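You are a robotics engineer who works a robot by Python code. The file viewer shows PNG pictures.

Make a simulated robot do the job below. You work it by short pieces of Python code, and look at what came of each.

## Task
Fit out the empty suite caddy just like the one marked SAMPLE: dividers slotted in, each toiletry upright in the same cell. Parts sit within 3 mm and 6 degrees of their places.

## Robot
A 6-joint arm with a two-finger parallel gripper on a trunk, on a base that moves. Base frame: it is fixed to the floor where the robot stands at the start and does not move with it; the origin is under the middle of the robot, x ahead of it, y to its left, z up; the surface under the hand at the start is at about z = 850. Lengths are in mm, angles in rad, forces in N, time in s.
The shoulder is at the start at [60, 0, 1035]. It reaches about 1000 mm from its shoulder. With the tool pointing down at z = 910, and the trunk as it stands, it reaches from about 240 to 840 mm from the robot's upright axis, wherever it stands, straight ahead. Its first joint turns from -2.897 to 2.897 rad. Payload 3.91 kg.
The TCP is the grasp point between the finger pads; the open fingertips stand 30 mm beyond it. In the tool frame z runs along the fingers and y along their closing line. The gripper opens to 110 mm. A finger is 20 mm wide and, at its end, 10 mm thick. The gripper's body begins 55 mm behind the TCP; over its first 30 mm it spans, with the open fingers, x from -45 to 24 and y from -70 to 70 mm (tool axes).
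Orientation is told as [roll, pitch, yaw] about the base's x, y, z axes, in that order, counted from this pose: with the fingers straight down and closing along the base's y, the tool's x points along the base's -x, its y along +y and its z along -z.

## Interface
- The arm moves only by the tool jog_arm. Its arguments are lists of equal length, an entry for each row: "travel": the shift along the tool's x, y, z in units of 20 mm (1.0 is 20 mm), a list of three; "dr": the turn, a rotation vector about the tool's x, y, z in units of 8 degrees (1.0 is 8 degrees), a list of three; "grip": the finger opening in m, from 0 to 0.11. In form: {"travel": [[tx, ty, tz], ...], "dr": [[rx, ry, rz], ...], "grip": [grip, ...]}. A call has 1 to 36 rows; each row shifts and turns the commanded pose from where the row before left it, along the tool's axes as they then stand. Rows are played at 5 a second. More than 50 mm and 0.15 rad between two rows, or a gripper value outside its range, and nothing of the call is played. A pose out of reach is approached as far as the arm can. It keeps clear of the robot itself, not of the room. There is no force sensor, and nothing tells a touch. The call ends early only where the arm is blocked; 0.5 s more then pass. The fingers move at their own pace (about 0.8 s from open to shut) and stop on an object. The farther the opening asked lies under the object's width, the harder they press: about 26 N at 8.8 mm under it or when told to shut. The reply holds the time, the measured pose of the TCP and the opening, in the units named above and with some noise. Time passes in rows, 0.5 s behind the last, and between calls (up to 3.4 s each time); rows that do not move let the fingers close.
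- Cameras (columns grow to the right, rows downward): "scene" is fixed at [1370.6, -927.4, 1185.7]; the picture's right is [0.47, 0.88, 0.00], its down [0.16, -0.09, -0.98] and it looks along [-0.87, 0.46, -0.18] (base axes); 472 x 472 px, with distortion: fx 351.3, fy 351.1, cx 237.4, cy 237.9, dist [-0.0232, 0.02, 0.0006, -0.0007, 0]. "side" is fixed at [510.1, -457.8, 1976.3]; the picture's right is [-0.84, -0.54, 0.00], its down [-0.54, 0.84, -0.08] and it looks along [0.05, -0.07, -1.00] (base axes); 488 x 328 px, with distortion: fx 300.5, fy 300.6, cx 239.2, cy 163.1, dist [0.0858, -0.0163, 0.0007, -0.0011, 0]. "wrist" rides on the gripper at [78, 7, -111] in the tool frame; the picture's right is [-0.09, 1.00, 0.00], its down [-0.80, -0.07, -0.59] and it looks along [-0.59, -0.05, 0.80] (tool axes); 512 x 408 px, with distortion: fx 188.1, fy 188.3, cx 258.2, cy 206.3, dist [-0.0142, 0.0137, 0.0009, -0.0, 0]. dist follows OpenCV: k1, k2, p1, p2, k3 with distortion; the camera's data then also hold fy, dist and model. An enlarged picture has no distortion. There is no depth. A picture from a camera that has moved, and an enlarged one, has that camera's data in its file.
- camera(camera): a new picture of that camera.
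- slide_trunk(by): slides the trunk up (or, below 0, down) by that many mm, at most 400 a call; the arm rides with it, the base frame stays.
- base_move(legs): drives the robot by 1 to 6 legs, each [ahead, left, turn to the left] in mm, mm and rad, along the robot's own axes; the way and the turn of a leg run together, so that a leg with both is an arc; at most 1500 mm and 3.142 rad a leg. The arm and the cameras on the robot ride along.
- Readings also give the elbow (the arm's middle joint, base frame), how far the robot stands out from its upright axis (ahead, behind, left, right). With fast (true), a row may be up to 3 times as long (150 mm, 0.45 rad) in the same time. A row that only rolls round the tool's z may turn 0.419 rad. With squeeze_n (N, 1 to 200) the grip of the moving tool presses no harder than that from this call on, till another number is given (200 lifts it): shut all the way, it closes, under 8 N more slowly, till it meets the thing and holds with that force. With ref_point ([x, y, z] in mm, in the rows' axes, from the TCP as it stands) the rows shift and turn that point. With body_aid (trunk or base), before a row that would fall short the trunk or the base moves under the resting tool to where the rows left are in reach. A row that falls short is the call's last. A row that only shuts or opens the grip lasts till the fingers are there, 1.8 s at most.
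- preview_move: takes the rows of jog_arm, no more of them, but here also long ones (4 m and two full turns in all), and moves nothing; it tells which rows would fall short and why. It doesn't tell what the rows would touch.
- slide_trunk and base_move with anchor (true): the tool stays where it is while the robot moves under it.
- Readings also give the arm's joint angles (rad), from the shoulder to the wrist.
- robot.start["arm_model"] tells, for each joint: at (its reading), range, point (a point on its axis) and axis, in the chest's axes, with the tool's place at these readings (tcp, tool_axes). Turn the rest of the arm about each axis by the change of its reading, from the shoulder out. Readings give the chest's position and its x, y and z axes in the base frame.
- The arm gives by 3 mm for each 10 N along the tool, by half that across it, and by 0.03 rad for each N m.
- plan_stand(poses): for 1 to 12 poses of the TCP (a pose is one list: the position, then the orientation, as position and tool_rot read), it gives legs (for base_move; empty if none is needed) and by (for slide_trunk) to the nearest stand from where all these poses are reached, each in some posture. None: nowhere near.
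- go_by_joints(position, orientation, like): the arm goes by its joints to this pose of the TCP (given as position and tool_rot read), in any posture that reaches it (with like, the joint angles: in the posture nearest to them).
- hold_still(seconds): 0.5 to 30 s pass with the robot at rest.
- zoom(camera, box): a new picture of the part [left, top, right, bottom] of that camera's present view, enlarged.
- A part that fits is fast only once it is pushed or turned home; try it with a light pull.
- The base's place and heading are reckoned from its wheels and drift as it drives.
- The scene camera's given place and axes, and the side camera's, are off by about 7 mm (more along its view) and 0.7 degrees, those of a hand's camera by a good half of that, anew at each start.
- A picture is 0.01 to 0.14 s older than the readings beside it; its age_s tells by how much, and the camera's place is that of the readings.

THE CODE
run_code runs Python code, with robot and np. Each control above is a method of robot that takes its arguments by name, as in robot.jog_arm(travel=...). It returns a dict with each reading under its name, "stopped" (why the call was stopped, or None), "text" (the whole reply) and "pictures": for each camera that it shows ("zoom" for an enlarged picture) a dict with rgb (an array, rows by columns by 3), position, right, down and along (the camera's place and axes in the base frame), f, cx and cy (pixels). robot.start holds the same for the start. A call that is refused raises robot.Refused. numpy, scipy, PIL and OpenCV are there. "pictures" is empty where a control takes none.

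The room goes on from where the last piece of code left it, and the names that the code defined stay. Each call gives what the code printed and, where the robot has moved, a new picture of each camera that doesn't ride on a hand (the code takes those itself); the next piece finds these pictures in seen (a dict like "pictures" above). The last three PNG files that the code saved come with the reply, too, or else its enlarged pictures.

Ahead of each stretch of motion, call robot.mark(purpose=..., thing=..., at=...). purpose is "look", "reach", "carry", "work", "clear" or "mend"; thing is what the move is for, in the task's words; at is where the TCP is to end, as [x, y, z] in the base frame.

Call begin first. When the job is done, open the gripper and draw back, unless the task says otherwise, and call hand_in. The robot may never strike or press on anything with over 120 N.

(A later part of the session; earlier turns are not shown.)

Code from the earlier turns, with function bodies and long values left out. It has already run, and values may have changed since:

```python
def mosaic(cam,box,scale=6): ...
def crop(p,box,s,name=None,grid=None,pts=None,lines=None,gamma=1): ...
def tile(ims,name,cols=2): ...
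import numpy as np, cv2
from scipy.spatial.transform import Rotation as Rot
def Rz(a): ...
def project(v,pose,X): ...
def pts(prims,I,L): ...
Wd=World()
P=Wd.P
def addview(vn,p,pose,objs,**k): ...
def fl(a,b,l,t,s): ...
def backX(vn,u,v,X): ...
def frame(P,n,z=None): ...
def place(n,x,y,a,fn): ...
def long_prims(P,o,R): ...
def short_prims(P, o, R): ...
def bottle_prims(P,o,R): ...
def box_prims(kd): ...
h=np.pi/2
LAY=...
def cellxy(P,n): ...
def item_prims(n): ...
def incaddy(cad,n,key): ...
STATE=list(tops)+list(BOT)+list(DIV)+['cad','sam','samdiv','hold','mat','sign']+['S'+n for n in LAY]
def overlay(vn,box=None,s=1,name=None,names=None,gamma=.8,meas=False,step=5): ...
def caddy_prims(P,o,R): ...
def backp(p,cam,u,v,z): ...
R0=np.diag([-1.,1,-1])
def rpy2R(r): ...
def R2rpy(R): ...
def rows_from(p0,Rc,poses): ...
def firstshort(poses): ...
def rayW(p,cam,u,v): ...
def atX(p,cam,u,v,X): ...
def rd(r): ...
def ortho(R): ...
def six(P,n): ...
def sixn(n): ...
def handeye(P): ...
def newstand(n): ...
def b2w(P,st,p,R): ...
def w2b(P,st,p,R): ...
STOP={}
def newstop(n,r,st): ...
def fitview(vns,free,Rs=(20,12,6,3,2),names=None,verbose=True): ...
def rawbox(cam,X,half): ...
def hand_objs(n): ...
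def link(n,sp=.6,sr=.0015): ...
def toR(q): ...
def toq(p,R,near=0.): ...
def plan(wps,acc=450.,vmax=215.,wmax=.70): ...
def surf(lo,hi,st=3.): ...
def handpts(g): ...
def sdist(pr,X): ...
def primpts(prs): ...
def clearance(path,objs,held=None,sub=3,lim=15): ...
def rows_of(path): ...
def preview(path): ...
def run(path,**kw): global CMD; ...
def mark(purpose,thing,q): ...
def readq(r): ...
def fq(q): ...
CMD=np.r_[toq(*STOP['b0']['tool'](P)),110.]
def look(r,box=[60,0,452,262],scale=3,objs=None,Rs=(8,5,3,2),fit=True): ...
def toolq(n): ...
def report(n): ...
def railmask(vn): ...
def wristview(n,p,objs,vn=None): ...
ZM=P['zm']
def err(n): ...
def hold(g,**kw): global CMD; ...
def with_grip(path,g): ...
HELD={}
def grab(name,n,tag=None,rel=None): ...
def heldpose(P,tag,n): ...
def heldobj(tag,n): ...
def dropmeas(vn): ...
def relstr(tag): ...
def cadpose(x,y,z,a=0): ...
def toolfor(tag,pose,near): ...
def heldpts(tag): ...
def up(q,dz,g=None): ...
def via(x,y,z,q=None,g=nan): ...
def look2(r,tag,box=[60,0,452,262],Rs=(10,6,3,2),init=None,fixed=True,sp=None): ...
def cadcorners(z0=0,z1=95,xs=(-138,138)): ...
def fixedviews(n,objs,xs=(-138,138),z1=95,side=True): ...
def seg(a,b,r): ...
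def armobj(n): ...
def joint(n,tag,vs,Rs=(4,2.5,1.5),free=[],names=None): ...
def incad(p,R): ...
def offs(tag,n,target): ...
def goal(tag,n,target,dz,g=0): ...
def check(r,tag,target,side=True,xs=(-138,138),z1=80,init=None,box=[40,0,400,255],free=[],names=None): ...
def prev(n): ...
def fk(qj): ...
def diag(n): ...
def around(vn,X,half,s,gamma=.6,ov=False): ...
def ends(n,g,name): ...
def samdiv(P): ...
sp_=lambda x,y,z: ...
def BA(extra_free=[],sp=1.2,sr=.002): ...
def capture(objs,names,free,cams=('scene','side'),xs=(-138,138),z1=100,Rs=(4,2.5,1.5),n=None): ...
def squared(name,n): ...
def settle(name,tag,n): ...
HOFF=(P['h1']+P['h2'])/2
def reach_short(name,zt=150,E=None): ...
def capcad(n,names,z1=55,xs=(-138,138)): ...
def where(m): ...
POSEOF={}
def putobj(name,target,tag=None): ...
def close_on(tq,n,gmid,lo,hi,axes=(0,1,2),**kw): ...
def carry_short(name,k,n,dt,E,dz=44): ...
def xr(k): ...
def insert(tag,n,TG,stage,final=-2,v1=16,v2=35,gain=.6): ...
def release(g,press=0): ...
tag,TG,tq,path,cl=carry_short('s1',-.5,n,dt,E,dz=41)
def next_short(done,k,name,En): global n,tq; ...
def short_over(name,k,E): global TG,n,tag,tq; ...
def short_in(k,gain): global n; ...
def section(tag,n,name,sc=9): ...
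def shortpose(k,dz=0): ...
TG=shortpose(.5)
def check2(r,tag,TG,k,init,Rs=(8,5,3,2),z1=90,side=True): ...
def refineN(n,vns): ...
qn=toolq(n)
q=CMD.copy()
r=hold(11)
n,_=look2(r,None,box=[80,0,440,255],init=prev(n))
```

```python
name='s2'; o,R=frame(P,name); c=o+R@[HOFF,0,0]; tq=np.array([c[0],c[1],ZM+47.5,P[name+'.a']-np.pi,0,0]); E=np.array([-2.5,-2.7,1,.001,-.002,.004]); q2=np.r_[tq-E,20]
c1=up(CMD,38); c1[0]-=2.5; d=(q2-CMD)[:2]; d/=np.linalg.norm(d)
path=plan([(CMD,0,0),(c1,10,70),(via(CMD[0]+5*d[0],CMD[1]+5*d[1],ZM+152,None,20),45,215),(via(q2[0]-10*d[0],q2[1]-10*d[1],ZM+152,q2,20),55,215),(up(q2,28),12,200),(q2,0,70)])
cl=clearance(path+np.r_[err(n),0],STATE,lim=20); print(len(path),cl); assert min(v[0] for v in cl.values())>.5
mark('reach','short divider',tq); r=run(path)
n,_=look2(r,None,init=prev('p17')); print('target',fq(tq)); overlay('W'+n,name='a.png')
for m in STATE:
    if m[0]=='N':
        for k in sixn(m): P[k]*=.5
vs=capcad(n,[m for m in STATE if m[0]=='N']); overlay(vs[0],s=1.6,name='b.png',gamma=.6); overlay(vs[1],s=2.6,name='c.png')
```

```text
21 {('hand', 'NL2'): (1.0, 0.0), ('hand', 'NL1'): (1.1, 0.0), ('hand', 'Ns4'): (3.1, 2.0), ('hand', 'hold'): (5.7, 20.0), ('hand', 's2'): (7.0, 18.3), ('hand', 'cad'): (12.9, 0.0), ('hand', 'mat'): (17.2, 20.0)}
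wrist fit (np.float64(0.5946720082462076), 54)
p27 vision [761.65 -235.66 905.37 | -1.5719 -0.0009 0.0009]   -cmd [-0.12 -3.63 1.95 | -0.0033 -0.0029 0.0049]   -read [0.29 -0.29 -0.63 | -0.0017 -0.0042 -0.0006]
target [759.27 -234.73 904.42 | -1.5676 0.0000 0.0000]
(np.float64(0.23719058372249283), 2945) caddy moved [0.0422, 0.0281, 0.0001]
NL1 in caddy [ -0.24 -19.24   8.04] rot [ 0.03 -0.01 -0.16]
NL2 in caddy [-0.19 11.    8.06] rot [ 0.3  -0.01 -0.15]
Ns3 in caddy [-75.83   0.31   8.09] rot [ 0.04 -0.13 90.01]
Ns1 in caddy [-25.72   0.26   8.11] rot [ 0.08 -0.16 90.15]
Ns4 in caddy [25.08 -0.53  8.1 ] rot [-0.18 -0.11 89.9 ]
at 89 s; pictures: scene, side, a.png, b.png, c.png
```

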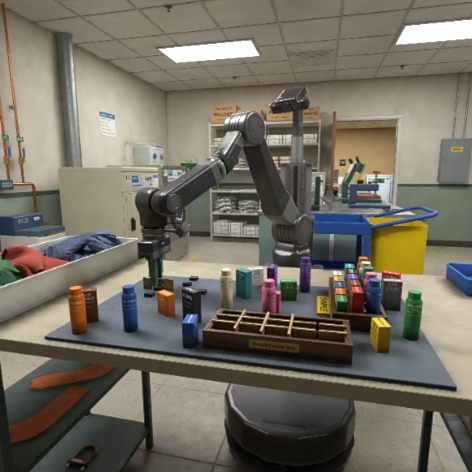

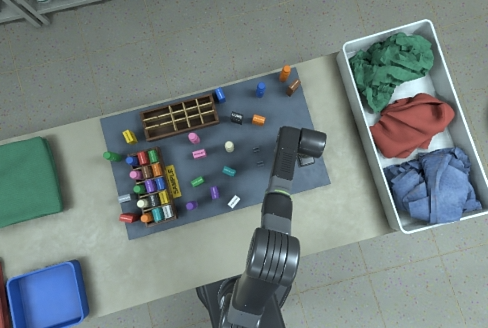

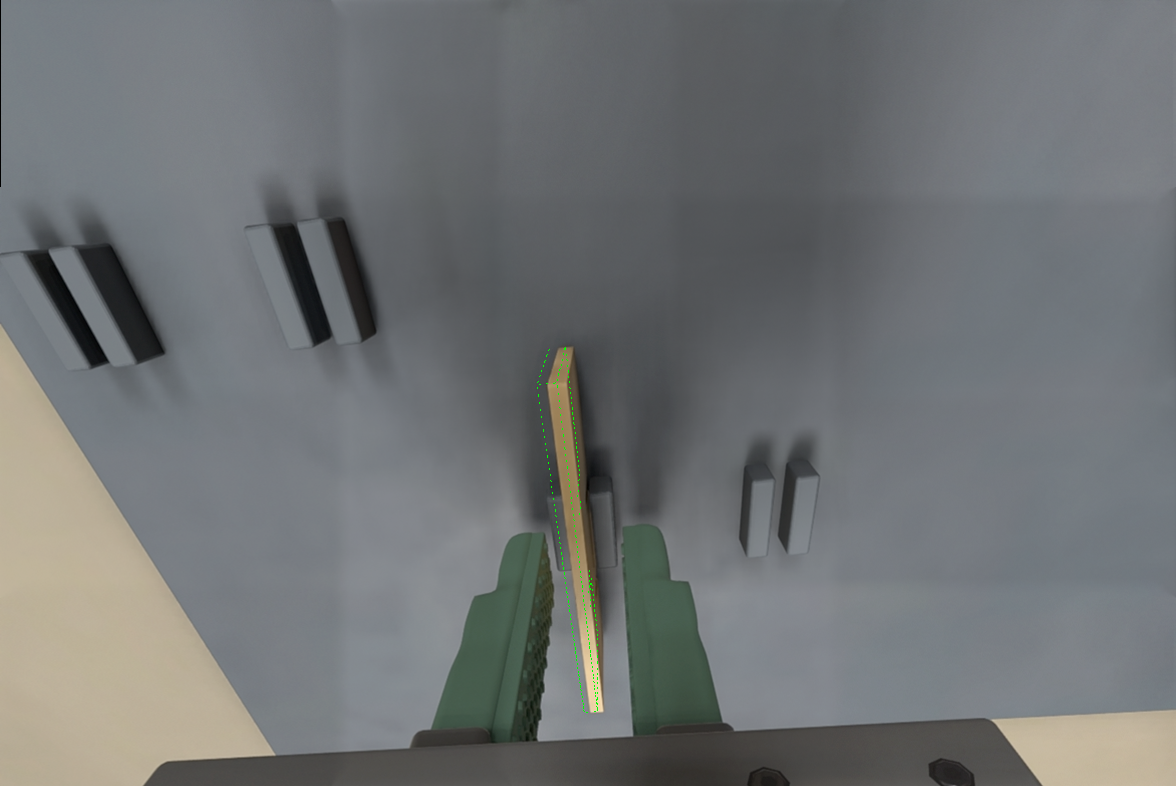

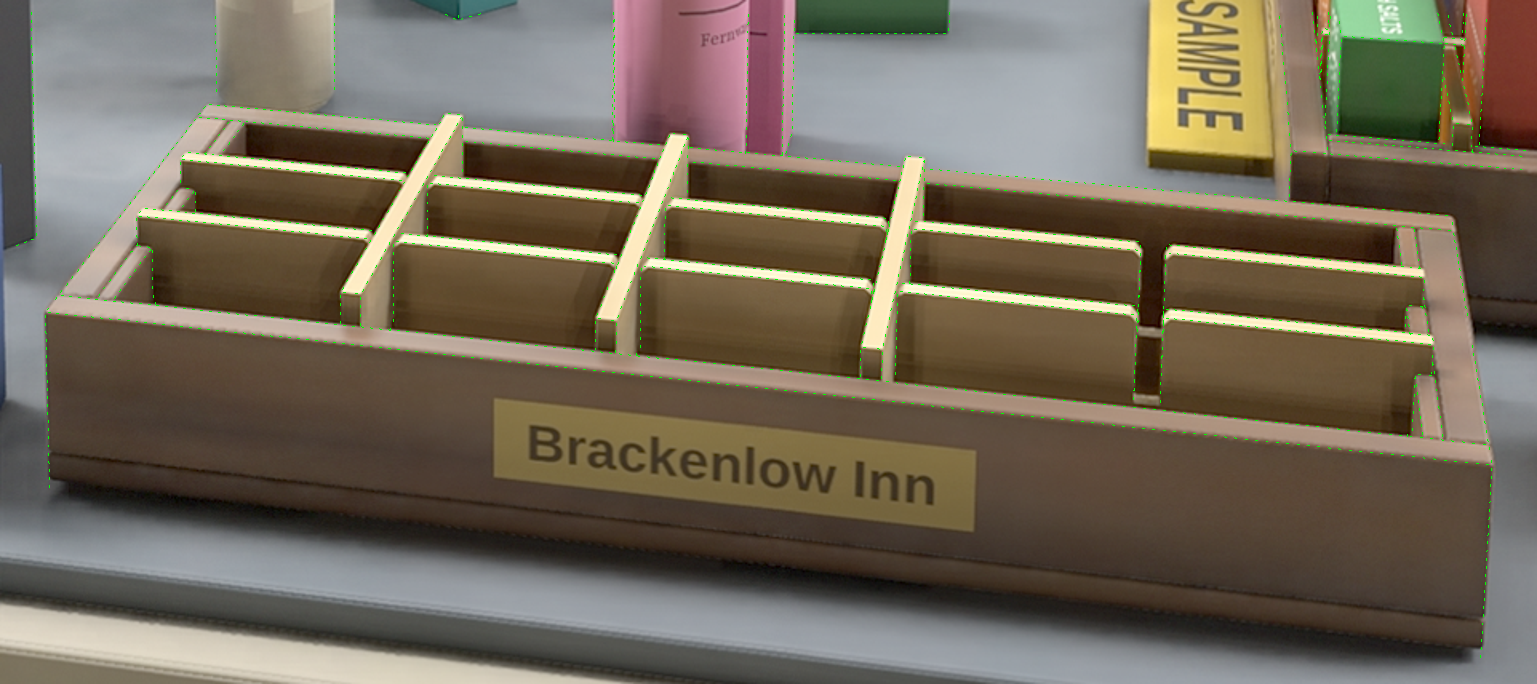

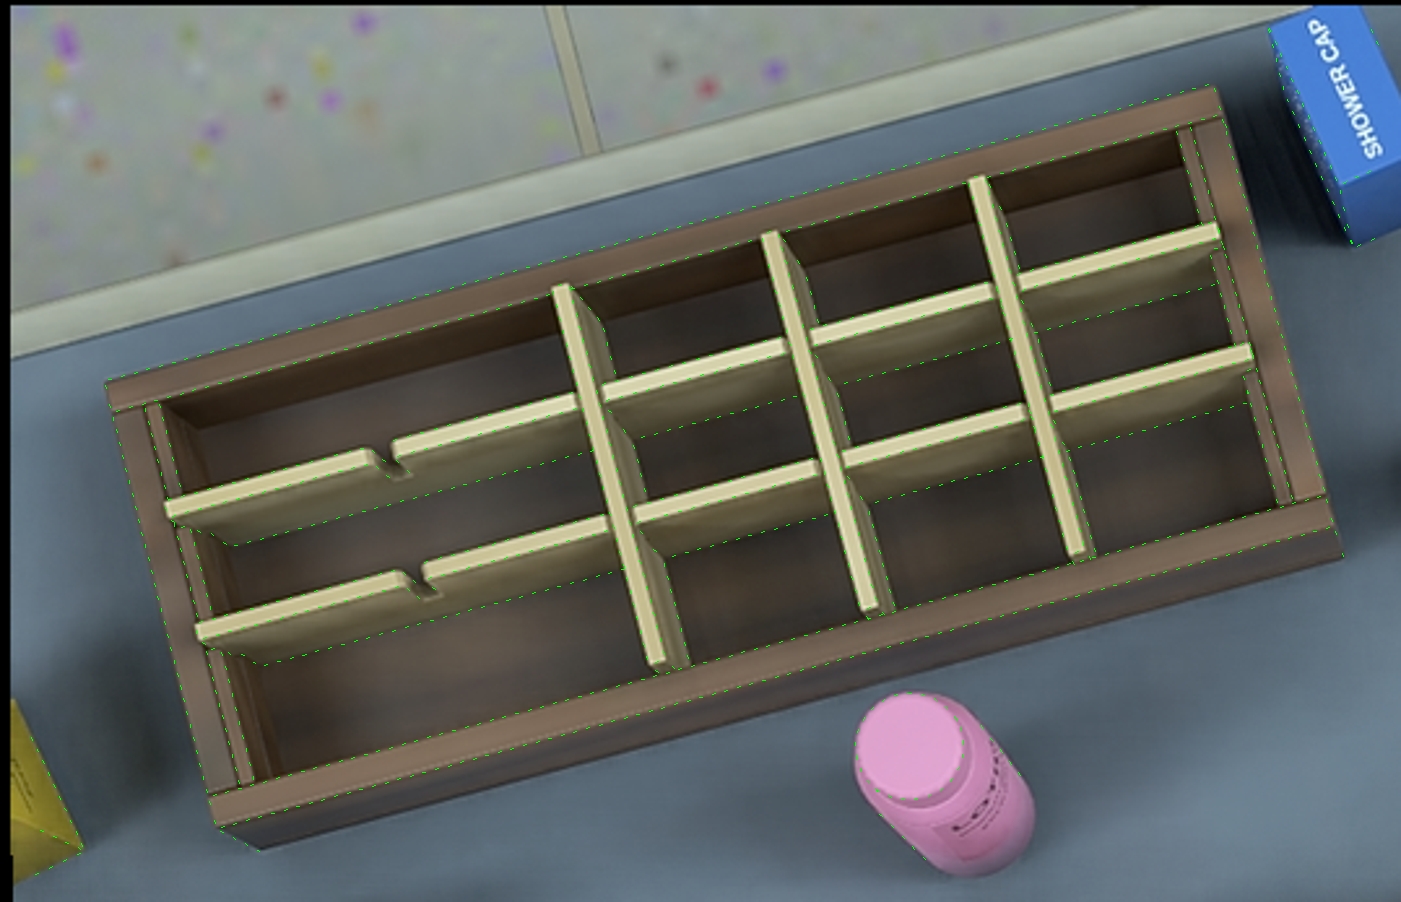

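```python
for k,v in zip(sixn(n),prev('p17')): P[k]=v
P[n+'.x']-=1.2
for R_ in (4,3,2):
    Wd.measure('W'+n,R_,names=STATE); out=Wd.solve(sixn(n),[k for k in Wd.meas if k[0]=='W'+n],c=.6,extra=[link(n,1.5,.002)])
print(out); report(n); overlay('W'+n,[400,300,800,750],2,name='b.png'); assert out[0]<.3 and out[1]>80
def shortpose(k,dz=0): return cadpose(k*P['pit']-0.2,-0.15,8.1+dz,h)
short_over('s2',1.5,np.array([-1.2,-2.2,1.2,.001,-.002,0]))
```

```text
(np.float64(0.16463185102239575), 220)
p27 vision [759.96 -235.52 905.73 | -1.5688 0.0009 0.0031]   -cmd [-1.81 -3.48 2.31 | -0.0002 -0.0011 0.0071]   -read [-1.40 -0.14 -0.27 | 0.0014 -0.0024 0.0016]
grip 3.1 shift [0. 0. 0.]
in tool: t=[ 4.77  0.   48.82]  x-axis=[1.0, 0.0, 0.0031] z-axis=[0.0031, 0.0, -1.0]
21 {('held', 'mat'): (-1.5, 0.0), ('held', 'hold'): (-1.2, 0.0), ('held', 'NL1'): (5.2, 20.0), ('held', 'NL2'): (5.2, 20.0), ('hand', 'hold'): (6.2, 0.0), ('held', 'cad'): (11.5, 20.0), ('hand', 'mat'): (17.7, 0.0)}
wrist fit (np.float64(0.3254367208638539), 2390)
p28 vision [1004.39 217.31 957.25 | -0.0038 -0.0001 0.0078]   -cmd [-1.20 -1.95 3.62 | -0.0039 -0.0021 0.0047]   -read [-0.75 -0.89 -1.68 | 0.0024 0.0015 0.0035]
joint (np.float64(0.29262055779908225), 2498) {'Wp28': (111, np.float64(0.15)), 'Cp28': (106, np.float64(0.56))}
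p28 vision [1004.39 217.32 957.25 | -0.0037 0.0000 0.0079]   -cmd [-1.20 -1.93 3.62 | -0.0038 -0.0020 0.0048]   -read [-0.76 -0.88 -1.68 | 0.0025 0.0016 0.0037]
in tool: t=[ 4.62  0.19 48.45]  x-axis=[1.0, -0.0004, 0.0019] z-axis=[0.0019, -0.0036, -1.0]
off (caddy axes): dp [ 0.48  0.08 43.82]  drot [0.006, -0.0036, -0.0044]
at 94 s; pictures: scene, side, b.png, a.png
```

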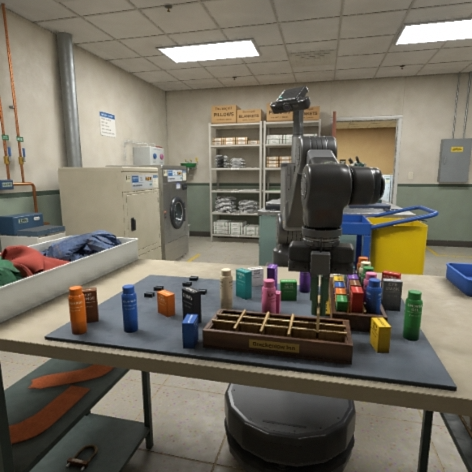

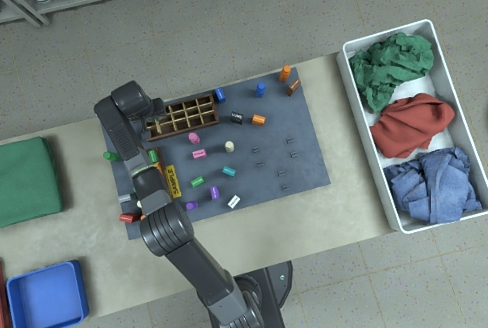

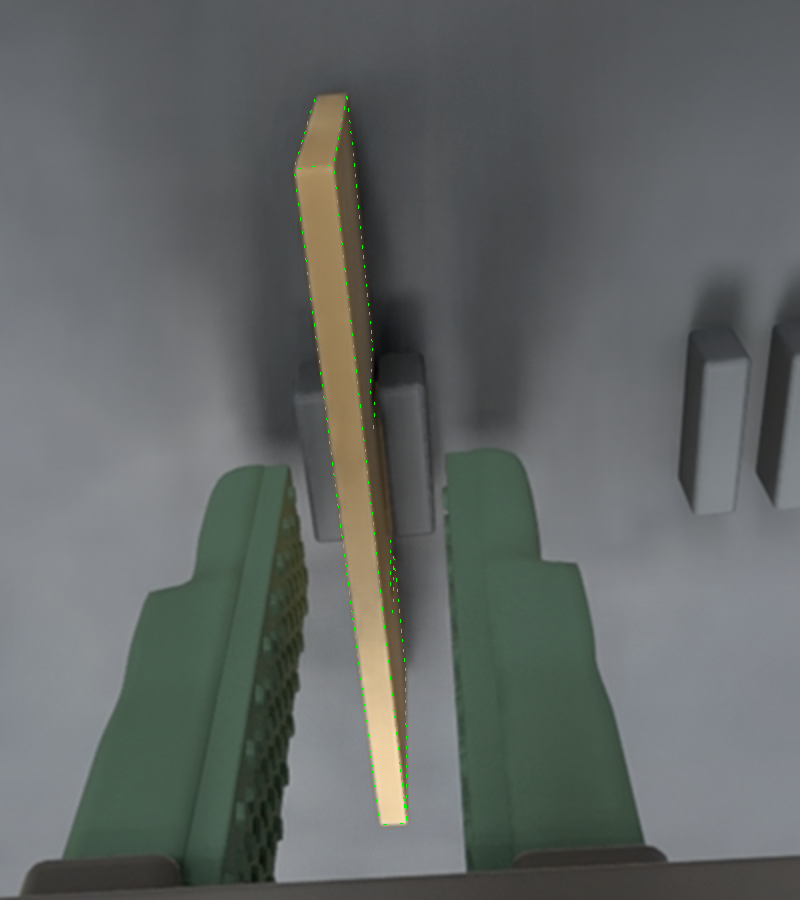

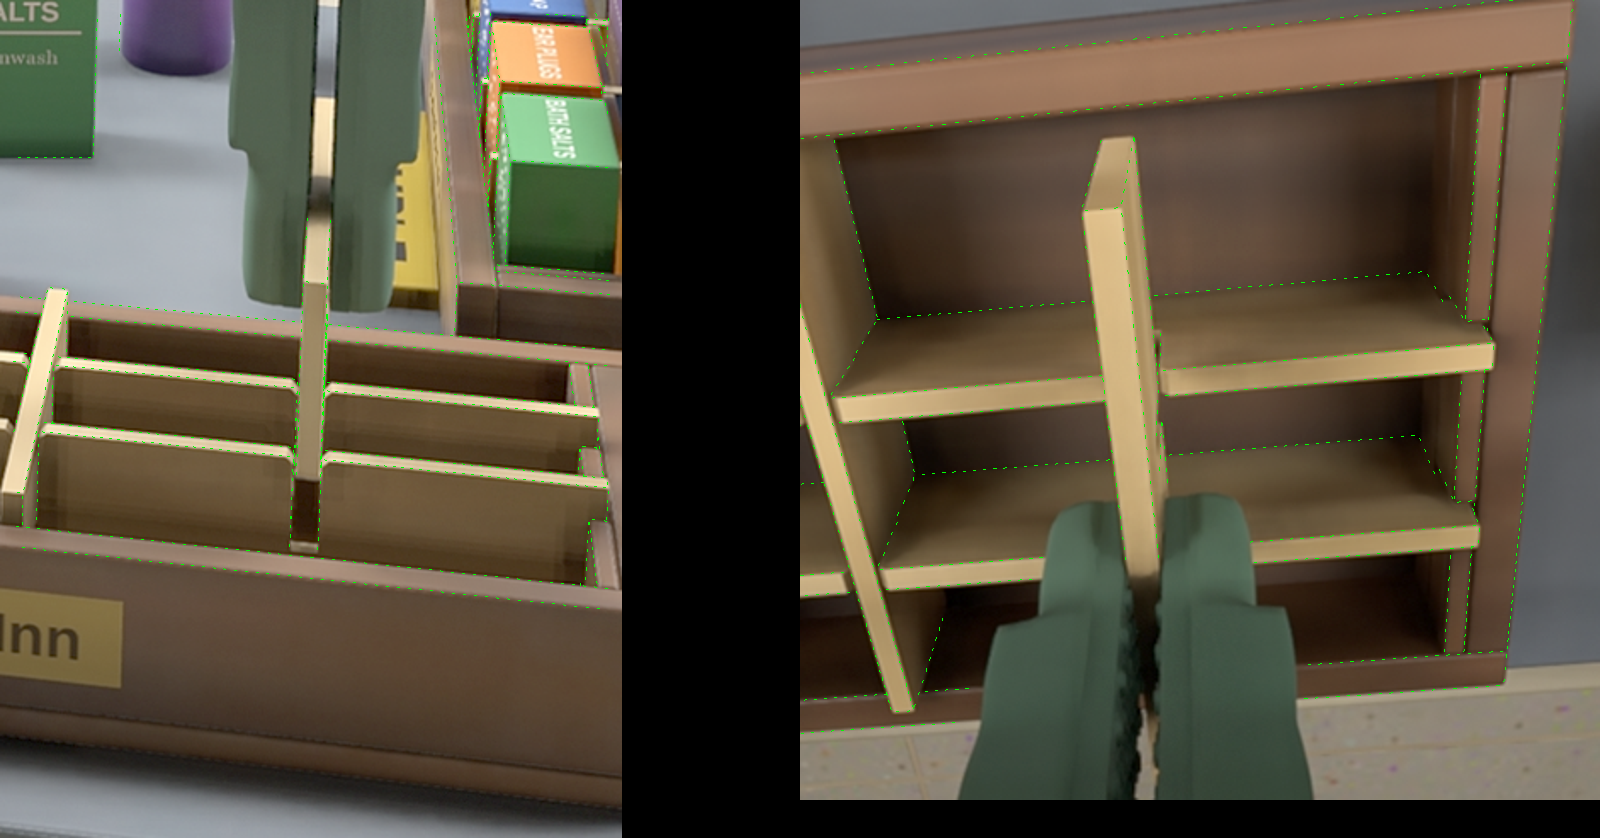

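```python
q=CMD.copy(); q[2]-=11; q[0]+=.2
r=run(plan([(CMD,0,0),(q,0,18)]))
n=check2(r,tag,TG,1.5,prev(n),z1=90)
Gw=mosaic('wrist',[210,95,295,163],6); addview('Z'+n,Gw,STOP[n]['cam'],STATE+[tag+'@'+n]); tile([crop(Gw,[100,0,400,400],2.4),overlay('Z'+n,[100,0,400,400],2.4)],'b.png')
```

```text
wrist fit (np.float64(0.4311042514571648), 1250)
p29 vision [1001.83 216.66 944.09 | -0.0037 0.0019 0.0085]   -cmd [-3.96 -2.60 1.46 | -0.0038 -0.0001 0.0054]   -read [-0.86 0.20 -0.89 | 0.0015 0.0014 0.0032]
joint (np.float64(0.3770244141186059), 1383) {'Wp29': (110, np.float64(0.12)), 'Cp29': (104, np.float64(0.41)), 'Sp29': (45, np.float64(0.11))}
p29 vision [1001.89 216.72 944.05 | -0.0041 0.0024 0.0103]   -cmd [-3.90 -2.54 1.42 | -0.0042 0.0004 0.0072]   -read [-0.80 0.27 -0.92 | 0.0011 0.0019 0.0050]
in tool: t=[ 4.64  0.14 48.72]  x-axis=[1.0, -0.0001, -0.0001] z-axis=[-0.0001, -0.003, -1.0]
off (caddy axes): dp [-0.28  2.71 30.36]  drot [0.0104, -0.0007, -0.0051]
at 95 s; pictures: scene, side, a.png, b.png
```

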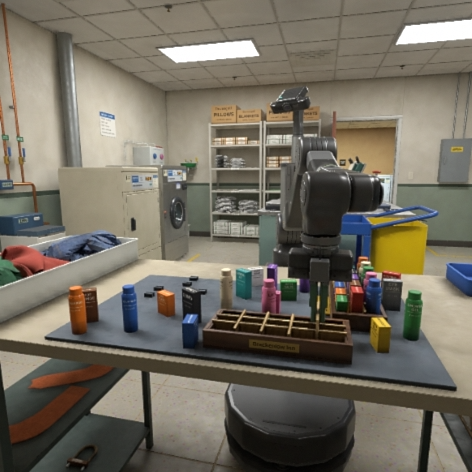

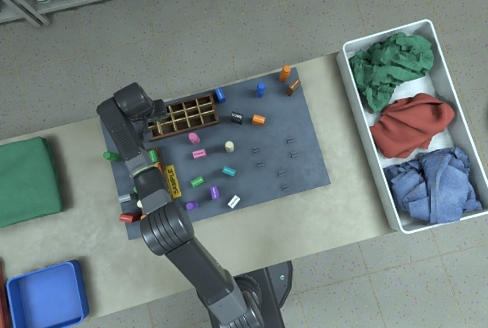

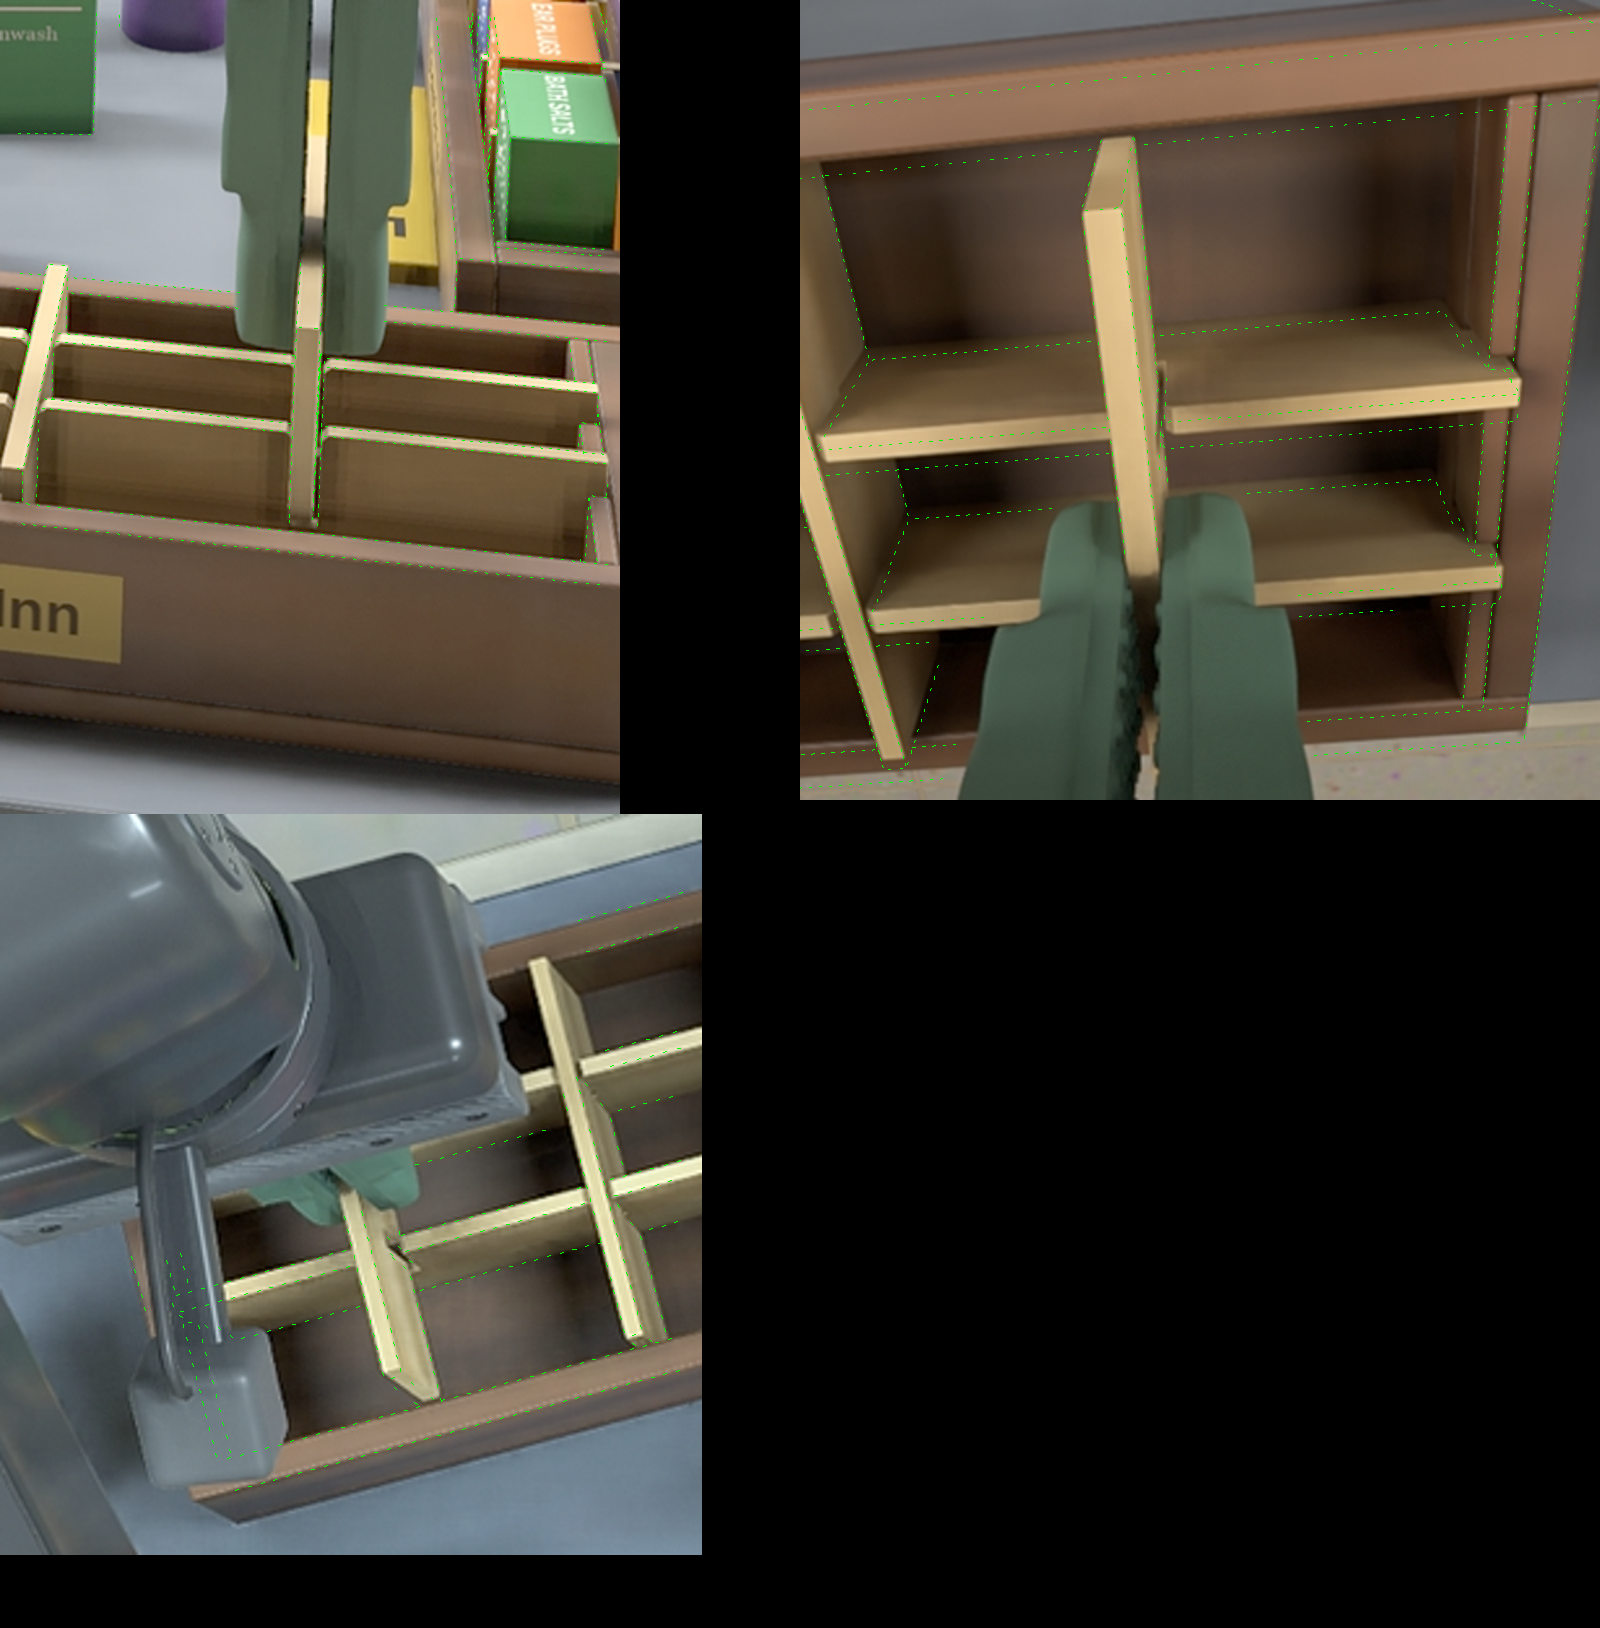

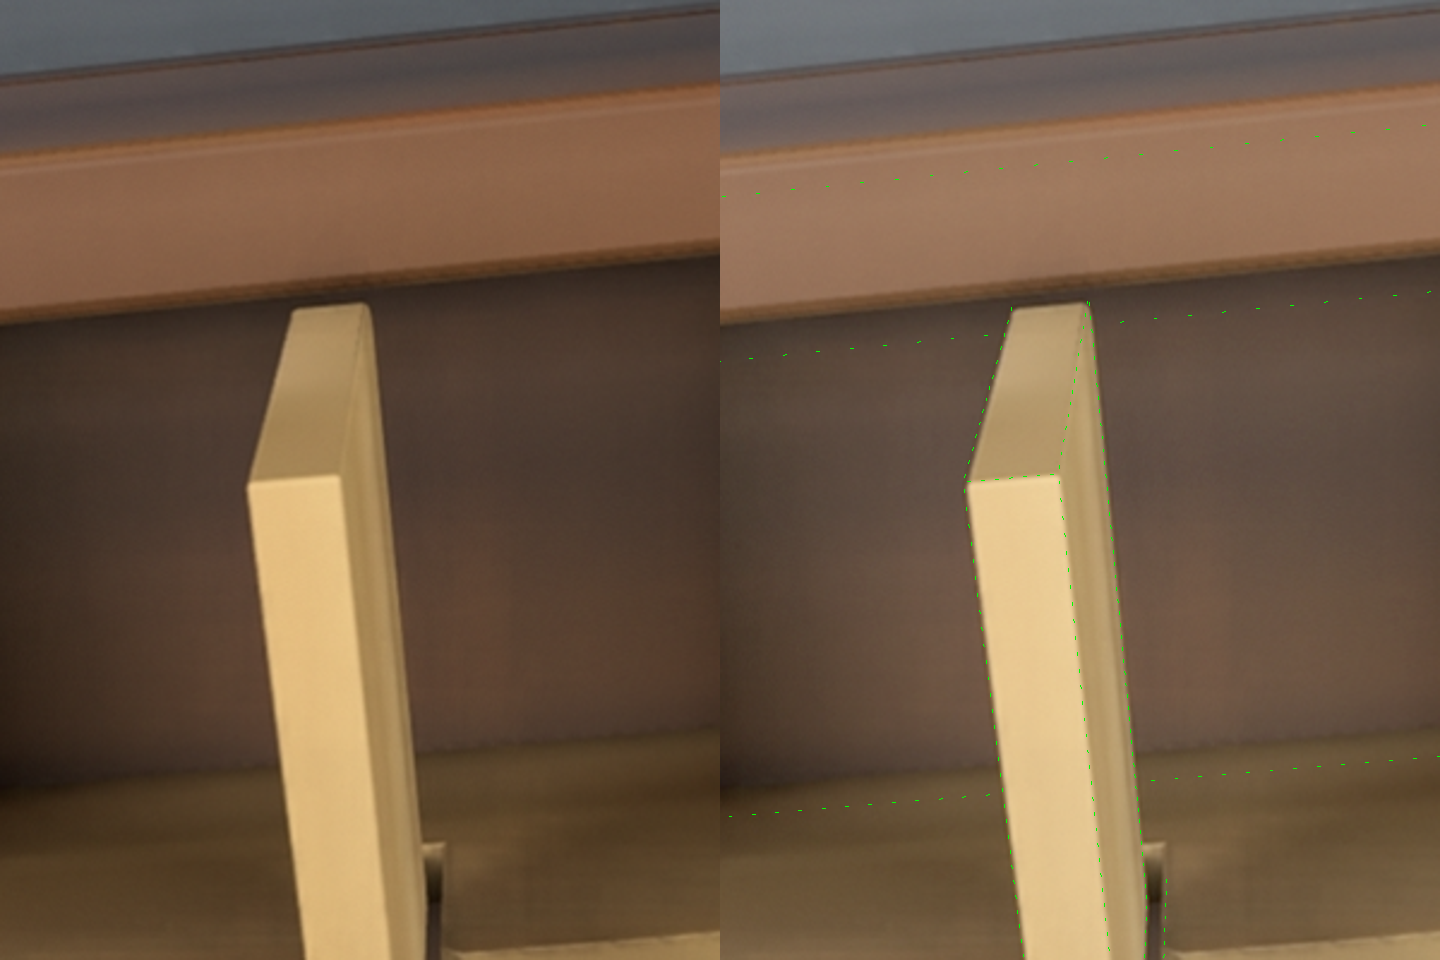

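```python
from scipy.ndimage import gaussian_filter
def gradimg(V,sg):
    key='G%g'%sg
    if key not in V:
        im=(255*(V['rgb']/255.)**.8).astype(np.float32); im=cv2.GaussianBlur(im,(0,0),sg)
        gx=cv2.Sobel(im,cv2.CV_32F,1,0,ksize=3)/8; gy=cv2.Sobel(im,cv2.CV_32F,0,1,ksize=3)/8
        V[key]=np.dstack([(gx*gx).sum(2),(gx*gy).sum(2),(gy*gy).sum(2)])
    return V[key]
def escore(V,uv,nn,sg):
    G=gradimg(V,sg); H,W=G.shape[:2]; u=np.clip(np.rint(uv[...,0]).astype(int),0,W-1); v=np.clip(np.rint(uv[...,1]).astype(int),0,H-1); g=G[v,u]
    e=np.sqrt(np.maximum(g[...,0]*nn[:,0]**2+2*g[...,1]*nn[:,0]*nn[:,1]+g[...,2]*nn[:,1]**2,0))
    return np.tanh(e/(10/sg)).mean(-1)
def coarse(vns,params,names,rng,step,sg=1.6):
    """grid search over a few parameters, linearised"""
    if isinstance(vns,str): vns=[vns]
    ax=[np.arange(-r_,r_+1e-9,s_) for r_,s_ in zip(rng,step)]; D=np.stack(np.meshgrid(*ax,indexing='ij'),-1).reshape(-1,len(params)); tot=np.zeros(len(D)); cnt=0
    for vn in vns:
        V=Wd.view[vn]; vis=Wd.visible(vn,names,step=9)
        if not vis: continue
        def uvs(Q):
            pose=V['pose'](Q); return np.vstack([project(V,pose,pts(Wd.obj[o](Q),I,L)) for o,(I,L,E,uv,t) in vis.items()])
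        uv=uvs(P); t=np.vstack([x[4] for x in vis.values()]); nn=np.c_[-t[:,1],t[:,0]]; J=[]
        for k,s_ in zip(params,step):
            Q=dict(P); Q[k]+=s_; J.append((uvs(Q)-uv)/s_)
        J=np.array(J)
        for i in range(0,len(D),500): tot[i:i+500]+=escore(V,uv+np.einsum('dk,knc->dnc',D[i:i+500],J),nn,sg)*len(uv)
        cnt+=len(uv)
    if cnt==0: return 0
    b=tot.argmax()
    for k,v in zip(params,D[b]): P[k]+=v
    return tot[b]/cnt
def fitwrist(n,init=None,rng=3.6):
    vn='W'+n; names=[o for o in Wd.view[vn]['objs'] if o in STATE]
    if init is not None:
        for k,v in zip(sixn(n),init): P[k]=v
    dropmeas(vn); sc=coarse(vn,sixn(n)[:3],names,[rng]*3,[.4]*3,2.0)
    for R_ in (4,3,2,1.5):
        Wd.measure(vn,R_,names=names); out=Wd.solve(sixn(n),[k for k in Wd.meas if k[0]==vn],c=max(.5,R_/5),it=3,extra=[link(n,3,.003)])
    nvis=sum(len(x[0]) for x in Wd.visible(vn,names).values())
    print('wrist fit %.2f px, %d of %d pts, score %.2f'%(out[0],out[1],nvis,sc)); report(n)
def look2(r,tag,box=[60,0,452,262],init=None,**k):
    n=look(r,box=box,fit=False); hk=heldobj(tag,n) if tag else None
    if hk: Wd.view['W'+n]['objs'].append(hk)
    fitwrist(n,init if init is not None else np.array([-.4,-.4,-.4,0,0,0])); return n,hk
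fitwrist(n,prev('p28')); joint(n,tag,['C'+n,'S'+n]); offs(tag,n,TG)
tile([overlay('W'+n,[350,280,750,680],2),overlay('Z'+n,[100,0,400,400],2)],'a.png')
```

```text
wrist fit 0.30 px, 2228 of 2417 pts, score 0.90
p29 vision [1003.88 216.62 944.40 | -0.0034 0.0001 0.0074]   -cmd [-1.91 -2.64 1.77 | -0.0035 -0.0019 0.0043]   -read [1.19 0.17 -0.58 | 0.0018 -0.0004 0.0022]
joint (np.float64(0.27597471430858833), 2486) {'Wp29': (111, np.float64(0.09)), 'Cp29': (105, np.float64(0.46)), 'Sp29': (46, np.float64(0.09))}
p29 vision [1003.88 216.63 944.40 | -0.0035 0.0002 0.0074]   -cmd [-1.91 -2.63 1.76 | -0.0035 -0.0018 0.0043]   -read [1.19 0.17 -0.58 | 0.0018 -0.0003 0.0021]
in tool: t=[ 4.62  0.13 48.46]  x-axis=[1.0, 0.0004, 0.0019] z-axis=[0.0019, -0.0026, -1.0]
off (caddy axes): dp [-0.29  0.56 30.95]  drot [0.0054, -0.0025, -0.0049]
at 95 s; pictures: a.png
```

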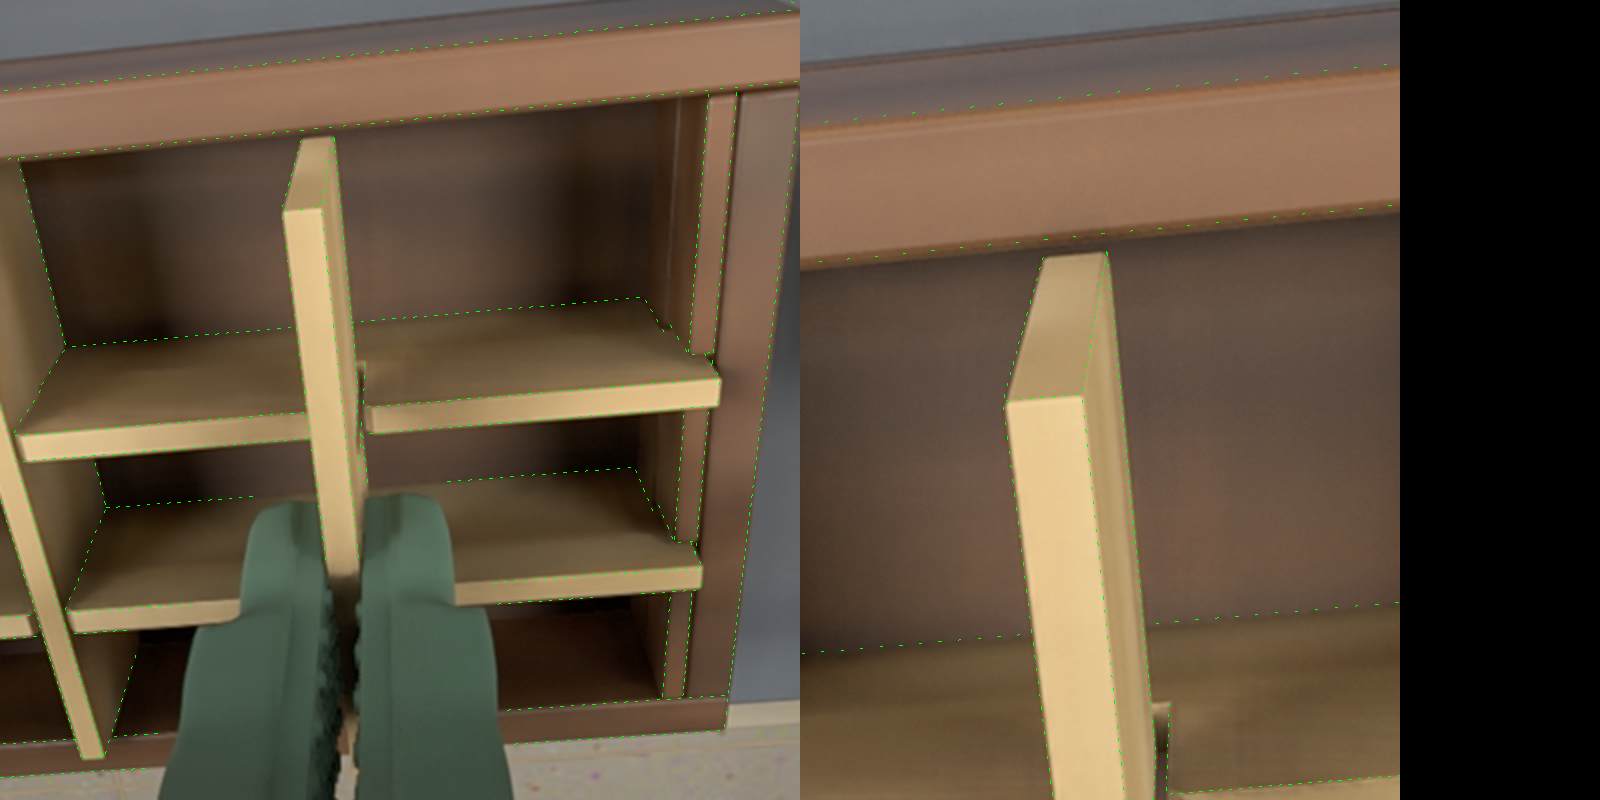

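```python
q1=CMD.copy(); q1[0]+=.65; q1[2]-=.6; q=q1.copy(); q[2]-=5
r=run(plan([(CMD,0,0),(q1,.2,5),(q,0,12)]))
t0_,R0h=HELD[tag]['rel'](P)
n=check2(r,tag,TG,1.5,prev(n),z1=80,side=False)
t1_,R1h=HELD[tag]['rel'](P); dzz=toolq(n)[2]-toolfor(tag,TG,0)[2]; print(dzz,np.linalg.norm(t1_-t0_),Rot.from_matrix(R1h@R0h.T).magnitude(),err(n)[2])
if dzz<27.5 and np.linalg.norm(t1_-t0_)<.7 and Rot.from_matrix(R1h@R0h.T).magnitude()<.012:
    r=run(plan([(CMD,0,0),(up(CMD,-dzz-3),0,28)]))
    n=check2(r,tag,TG,1.5,prev(n),z1=70,side=False)
```

```text
wrist fit 0.30 px, 2212 of 2375 pts, score 0.90
p30 vision [1004.39 216.39 939.78 | -0.0037 -0.0001 0.0080]   -cmd [-2.04 -2.87 2.75 | -0.0038 -0.0021 0.0049]   -read [-0.13 0.20 -0.28 | 0.0015 -0.0006 0.0027]
joint (np.float64(0.2899012828088824), 2415) {'Wp30': (111, np.float64(0.12)), 'Cp30': (97, np.float64(0.38))}
p30 vision [1004.39 216.39 939.78 | -0.0037 -0.0001 0.0080]   -cmd [-2.04 -2.86 2.75 | -0.0038 -0.0021 0.0049]   -read [-0.13 0.20 -0.28 | 0.0015 -0.0005 0.0028]
in tool: t=[ 4.48  0.15 48.47]  x-axis=[1.0, -0.0005, 0.0048] z-axis=[0.0048, -0.003, -1.0]
off (caddy axes): dp [-0.49 -0.06 26.32]  drot [0.0033, -0.003, -0.0043]
26.304346544158307 0.14483639169735907 0.0029911019962568187 2.749538075473424
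wrist fit 0.36 px, 1946 of 2154 pts, score 0.89
p31 vision [1005.08 216.96 913.21 | -0.0034 0.0007 0.0086]   -cmd [-1.36 -2.30 5.48 | -0.0035 -0.0013 0.0055]   -read [1.01 1.44 0.76 | 0.0018 0.0002 0.0023]
joint (np.float64(0.3575090314862705), 2071) {'Wp31': (94, np.float64(0.05)), 'Cp31': (26, np.float64(0.4))}
p31 vision [1005.08 216.97 913.21 | -0.0034 0.0008 0.0086]   -cmd [-1.36 -2.29 5.48 | -0.0035 -0.0012 0.0055]   -read [1.00 1.44 0.76 | 0.0018 0.0003 0.0023]
in tool: t=[ 4.82  0.06 48.23]  x-axis=[1.0, 0.0013, 0.0014] z-axis=[0.0014, -0.0006, -1.0]
off (caddy axes): dp [-0.04 -0.38 -0.  ]  drot [0.0072, 0.0002, -0.0058]
at 98 s; pictures: scene, side, a.png
```

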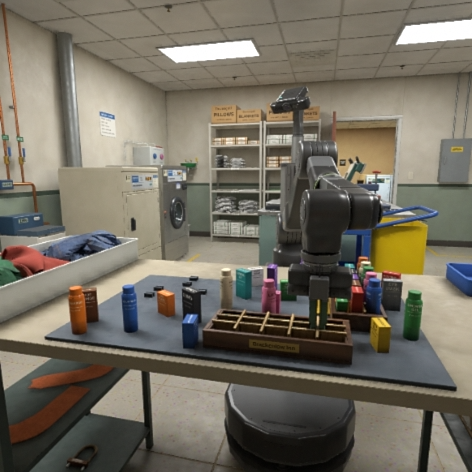

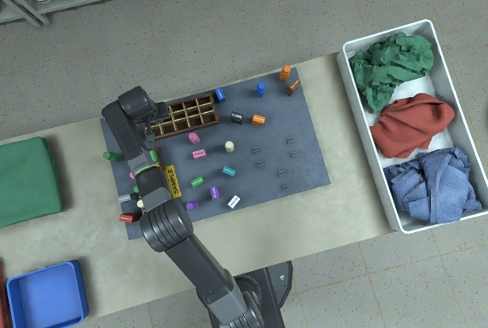

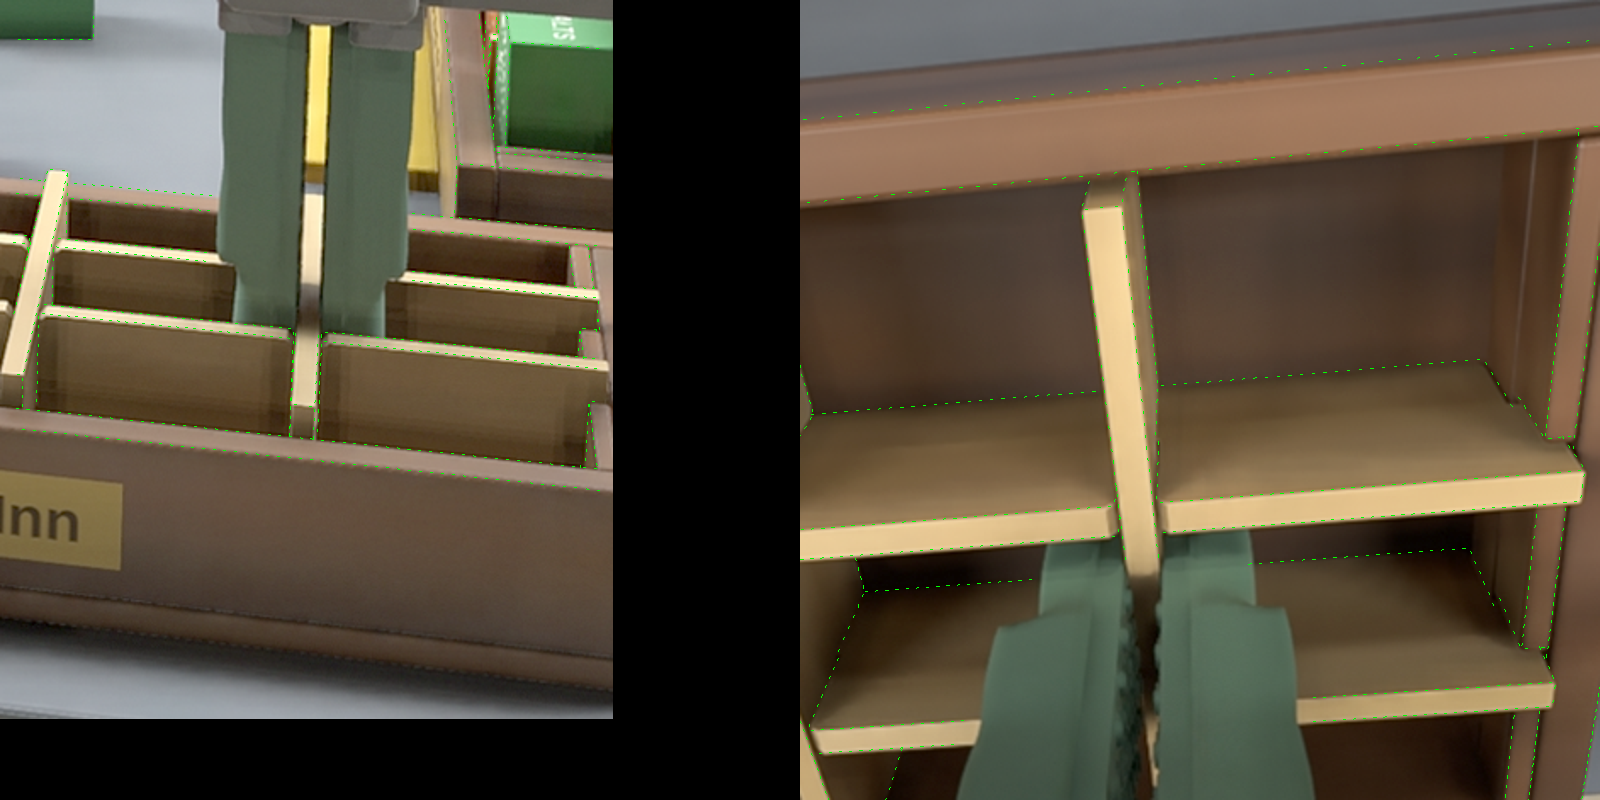

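```python
src3=r'''
NAMES=dict(face='face soap',bsoap='bath soap',shower='shower cap',ear='ear plugs',salts='bath salts',dental='dental kit',comb='comb',vanity='vanity kit',shoe='shoe sponge',mend='mending kit',orange='shampoo',cream='conditioner',green='shower gel',pink='lotion',blue='mouthwash')
SH=np.array([302,100,977.])
def reachmargin(path):
    m=[]
    for q in path:
        w=q[:3]-205*toR(q)[:,2]; m.append(790.7-np.linalg.norm(w-SH))
    return min(m)
def transit(q0,q1,E0,E1,objs,held=None,lift=25,drop=25,vl=110,vd=80,gmid=None,need=13,side=None,zmin=0):
    """lowest rounded up-over-down path that keeps its distance"""
    def act(path):
        d=np.r_[0,np.cumsum(np.linalg.norm(np.diff(path[:,:2],axis=0),axis=1)+1e-9)]; f=(d/d[-1])[:,None]
        return path+np.c_[(1-f)*E0+f*E1,np.zeros(len(path))]
    base={}
    for q,E,l in((q0,E0,max(lift,60)),(q1,E1,max(drop,60))):
        v=np.array([up(q,z) for z in np.linspace(0,l,7)])+np.r_[E,0]
        for k,x in clearance(v,objs,held,sub=2,lim=need+1).items(): base[k]=min(base.get(k,99),x[0])
    a=up(q0,lift); b=up(q1,drop); g=q1[6] if gmid is None else gmid
    d=(q1-q0)[:2]; D=np.linalg.norm(d); d=d/D
    for zt in np.arange(max(a[2],b[2],zmin)+16,1100,8):
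        ra=min(60,max(14,zt-a[2]),D/2.2); rb=min(60,max(14,zt-b[2]),D/2.2)
        w=[(q0,0,0),(a,min(10,lift*.4),vl),(via(*(q0[:2]+3*d),zt,None,g),ra*1.3,215)]
        if side is not None: w.append((via(side[0],side[1],zt,None,g),80,215))
        w+=[(via(*(q1[:2]-3*d),zt,None,g),rb*1.3,215)]
        w+=[(b,min(10,drop*.4),180),(q1,0,vd)]
        path=plan(w); cl=clearance(act(path),objs,held,lim=need+1)
        bad={k:x for k,x in cl.items() if x[0]<min(need,base.get(k,99)-1.2)}
        if not bad: break
    print('transit z',round(zt-ZM),'rows',len(path)-1,'reach margin',round(reachmargin(act(path)),1),'bad',bad,'near',{k:x[0] for k,x in list(cl.items())[:6]})
    assert not bad
    return path
def graspq(name,psi,ztip,tilt=0.,gx=0.):
    o,R=frame(P,name); q=np.r_[0,0,0,psi,0,tilt]; Q=toR(q)
    q[:3]=o+[0,0,ztip]+gx*(Rz(psi)@R0)[:,0]-30*Q[:,2]; return q
def cellpose(name,a=0):
    c,r=LAY[name]; g=lambda m:incad(*POSEOF[m](P))
    xs=[-(P['cL']/2-P['wall']-P['lin'])-2]+[g(m)[0][0] for m in('Ns3','Ns1','Ns4','Ns2')]+[P['cL']/2-P['wall']-P['lin']+2]
    x=(xs[c]+xs[c+1])/2; iw=P['cW']/2-P['wall']+2
    ys=[-iw]+[(lambda p,R:(p+R@[x,0,25])[1])(*g(m)) for m in('NL1','NL2')]+[iw]
    return cadpose(x,(ys[r]+ys[r+1])/2,8.0,a)
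def boxpsi(name,want):
    a=P[name+'.a']; return a+np.pi*round((np.radians(want)-a)/np.pi)
def cellx(name): x=(LAY[name][0]-2)*P['pit']; return (x-42,x+42)
def checkitem(r,tag,TG,z1=120,side=False,box=[70,0,446,255],init=None):
    name=HELD[tag]['name']; n,hk=look2(r,tag,box=box,init=init); vs=fixedviews(n,STATE+[hk],cellx(name),z1,side)
    coarse(['W'+n]+vs,[tag+'.x',tag+'.y',tag+'.z',tag+'.ry'],[hk],[2,1,2,.03],[.4,.4,.4,.01])
    joint(n,tag,vs); offs(tag,n,TG)
    tile([overlay('C'+n,s=min(1.6,800/Wd.view['C'+n]['rgb'].shape[0]),gamma=.6),overlay('W'+n,[250,150,900,760],1.3)],'a.png'); return n
'''
open('pp.py','w').write(src3); exec(src3)
putobj('s2',shortpose(1.5))
name='bsoap'; tq=graspq(name,boxpsi(name,11),38.5); Eg=np.array([-1.5,-2,1.5,-.002,-.001,.003])
c0=CMD.copy(); c0[6]=14
path=transit(c0,np.r_[tq-Eg,38],np.r_[err(n)[:2],2,0,0,0],Eg,STATE,lift=30,drop=24); print(path.round(1)); print(fq(tq))
```

```text
transit z 107 rows 10 reach margin 53.4 bad {} near {('hand', 'NL1'): 1.7, ('hand', 'NL2'): 4.2, ('hand', 'Ns2'): 4.8, ('hand', 'bsoap'): 8.1}
[[1006.4  219.3  907.7    0.     0.     0.    14. ]
 [1006.4  219.3  915.4    0.     0.     0.    14. ]
 [1006.4  219.4  935.8    0.     0.     0.    15.5]
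 [1004.3  227.3  959.4    0.     0.     0.    33.9]
 [ 998.   251.4  963.9    0.1    0.     0.    38. ]
 [ 990.3  281.   963.9    0.1    0.    -0.    38. ]
 [ 983.1  308.4  963.9    0.1    0.    -0.    38. ]
 [ 977.9  328.2  961.7    0.2    0.    -0.    38. ]
 [ 976.1  335.1  943.8    0.2    0.    -0.    38. ]
 [ 976.1  335.2  929.3    0.2    0.    -0.    38. ]
 [ 976.1  335.2  923.9    0.2    0.    -0.    38. ]]
[974.59 333.18 925.42 | 0.1923 0.0000 0.0000]
at 98 s; pictures: none, as the robot has not moved
```

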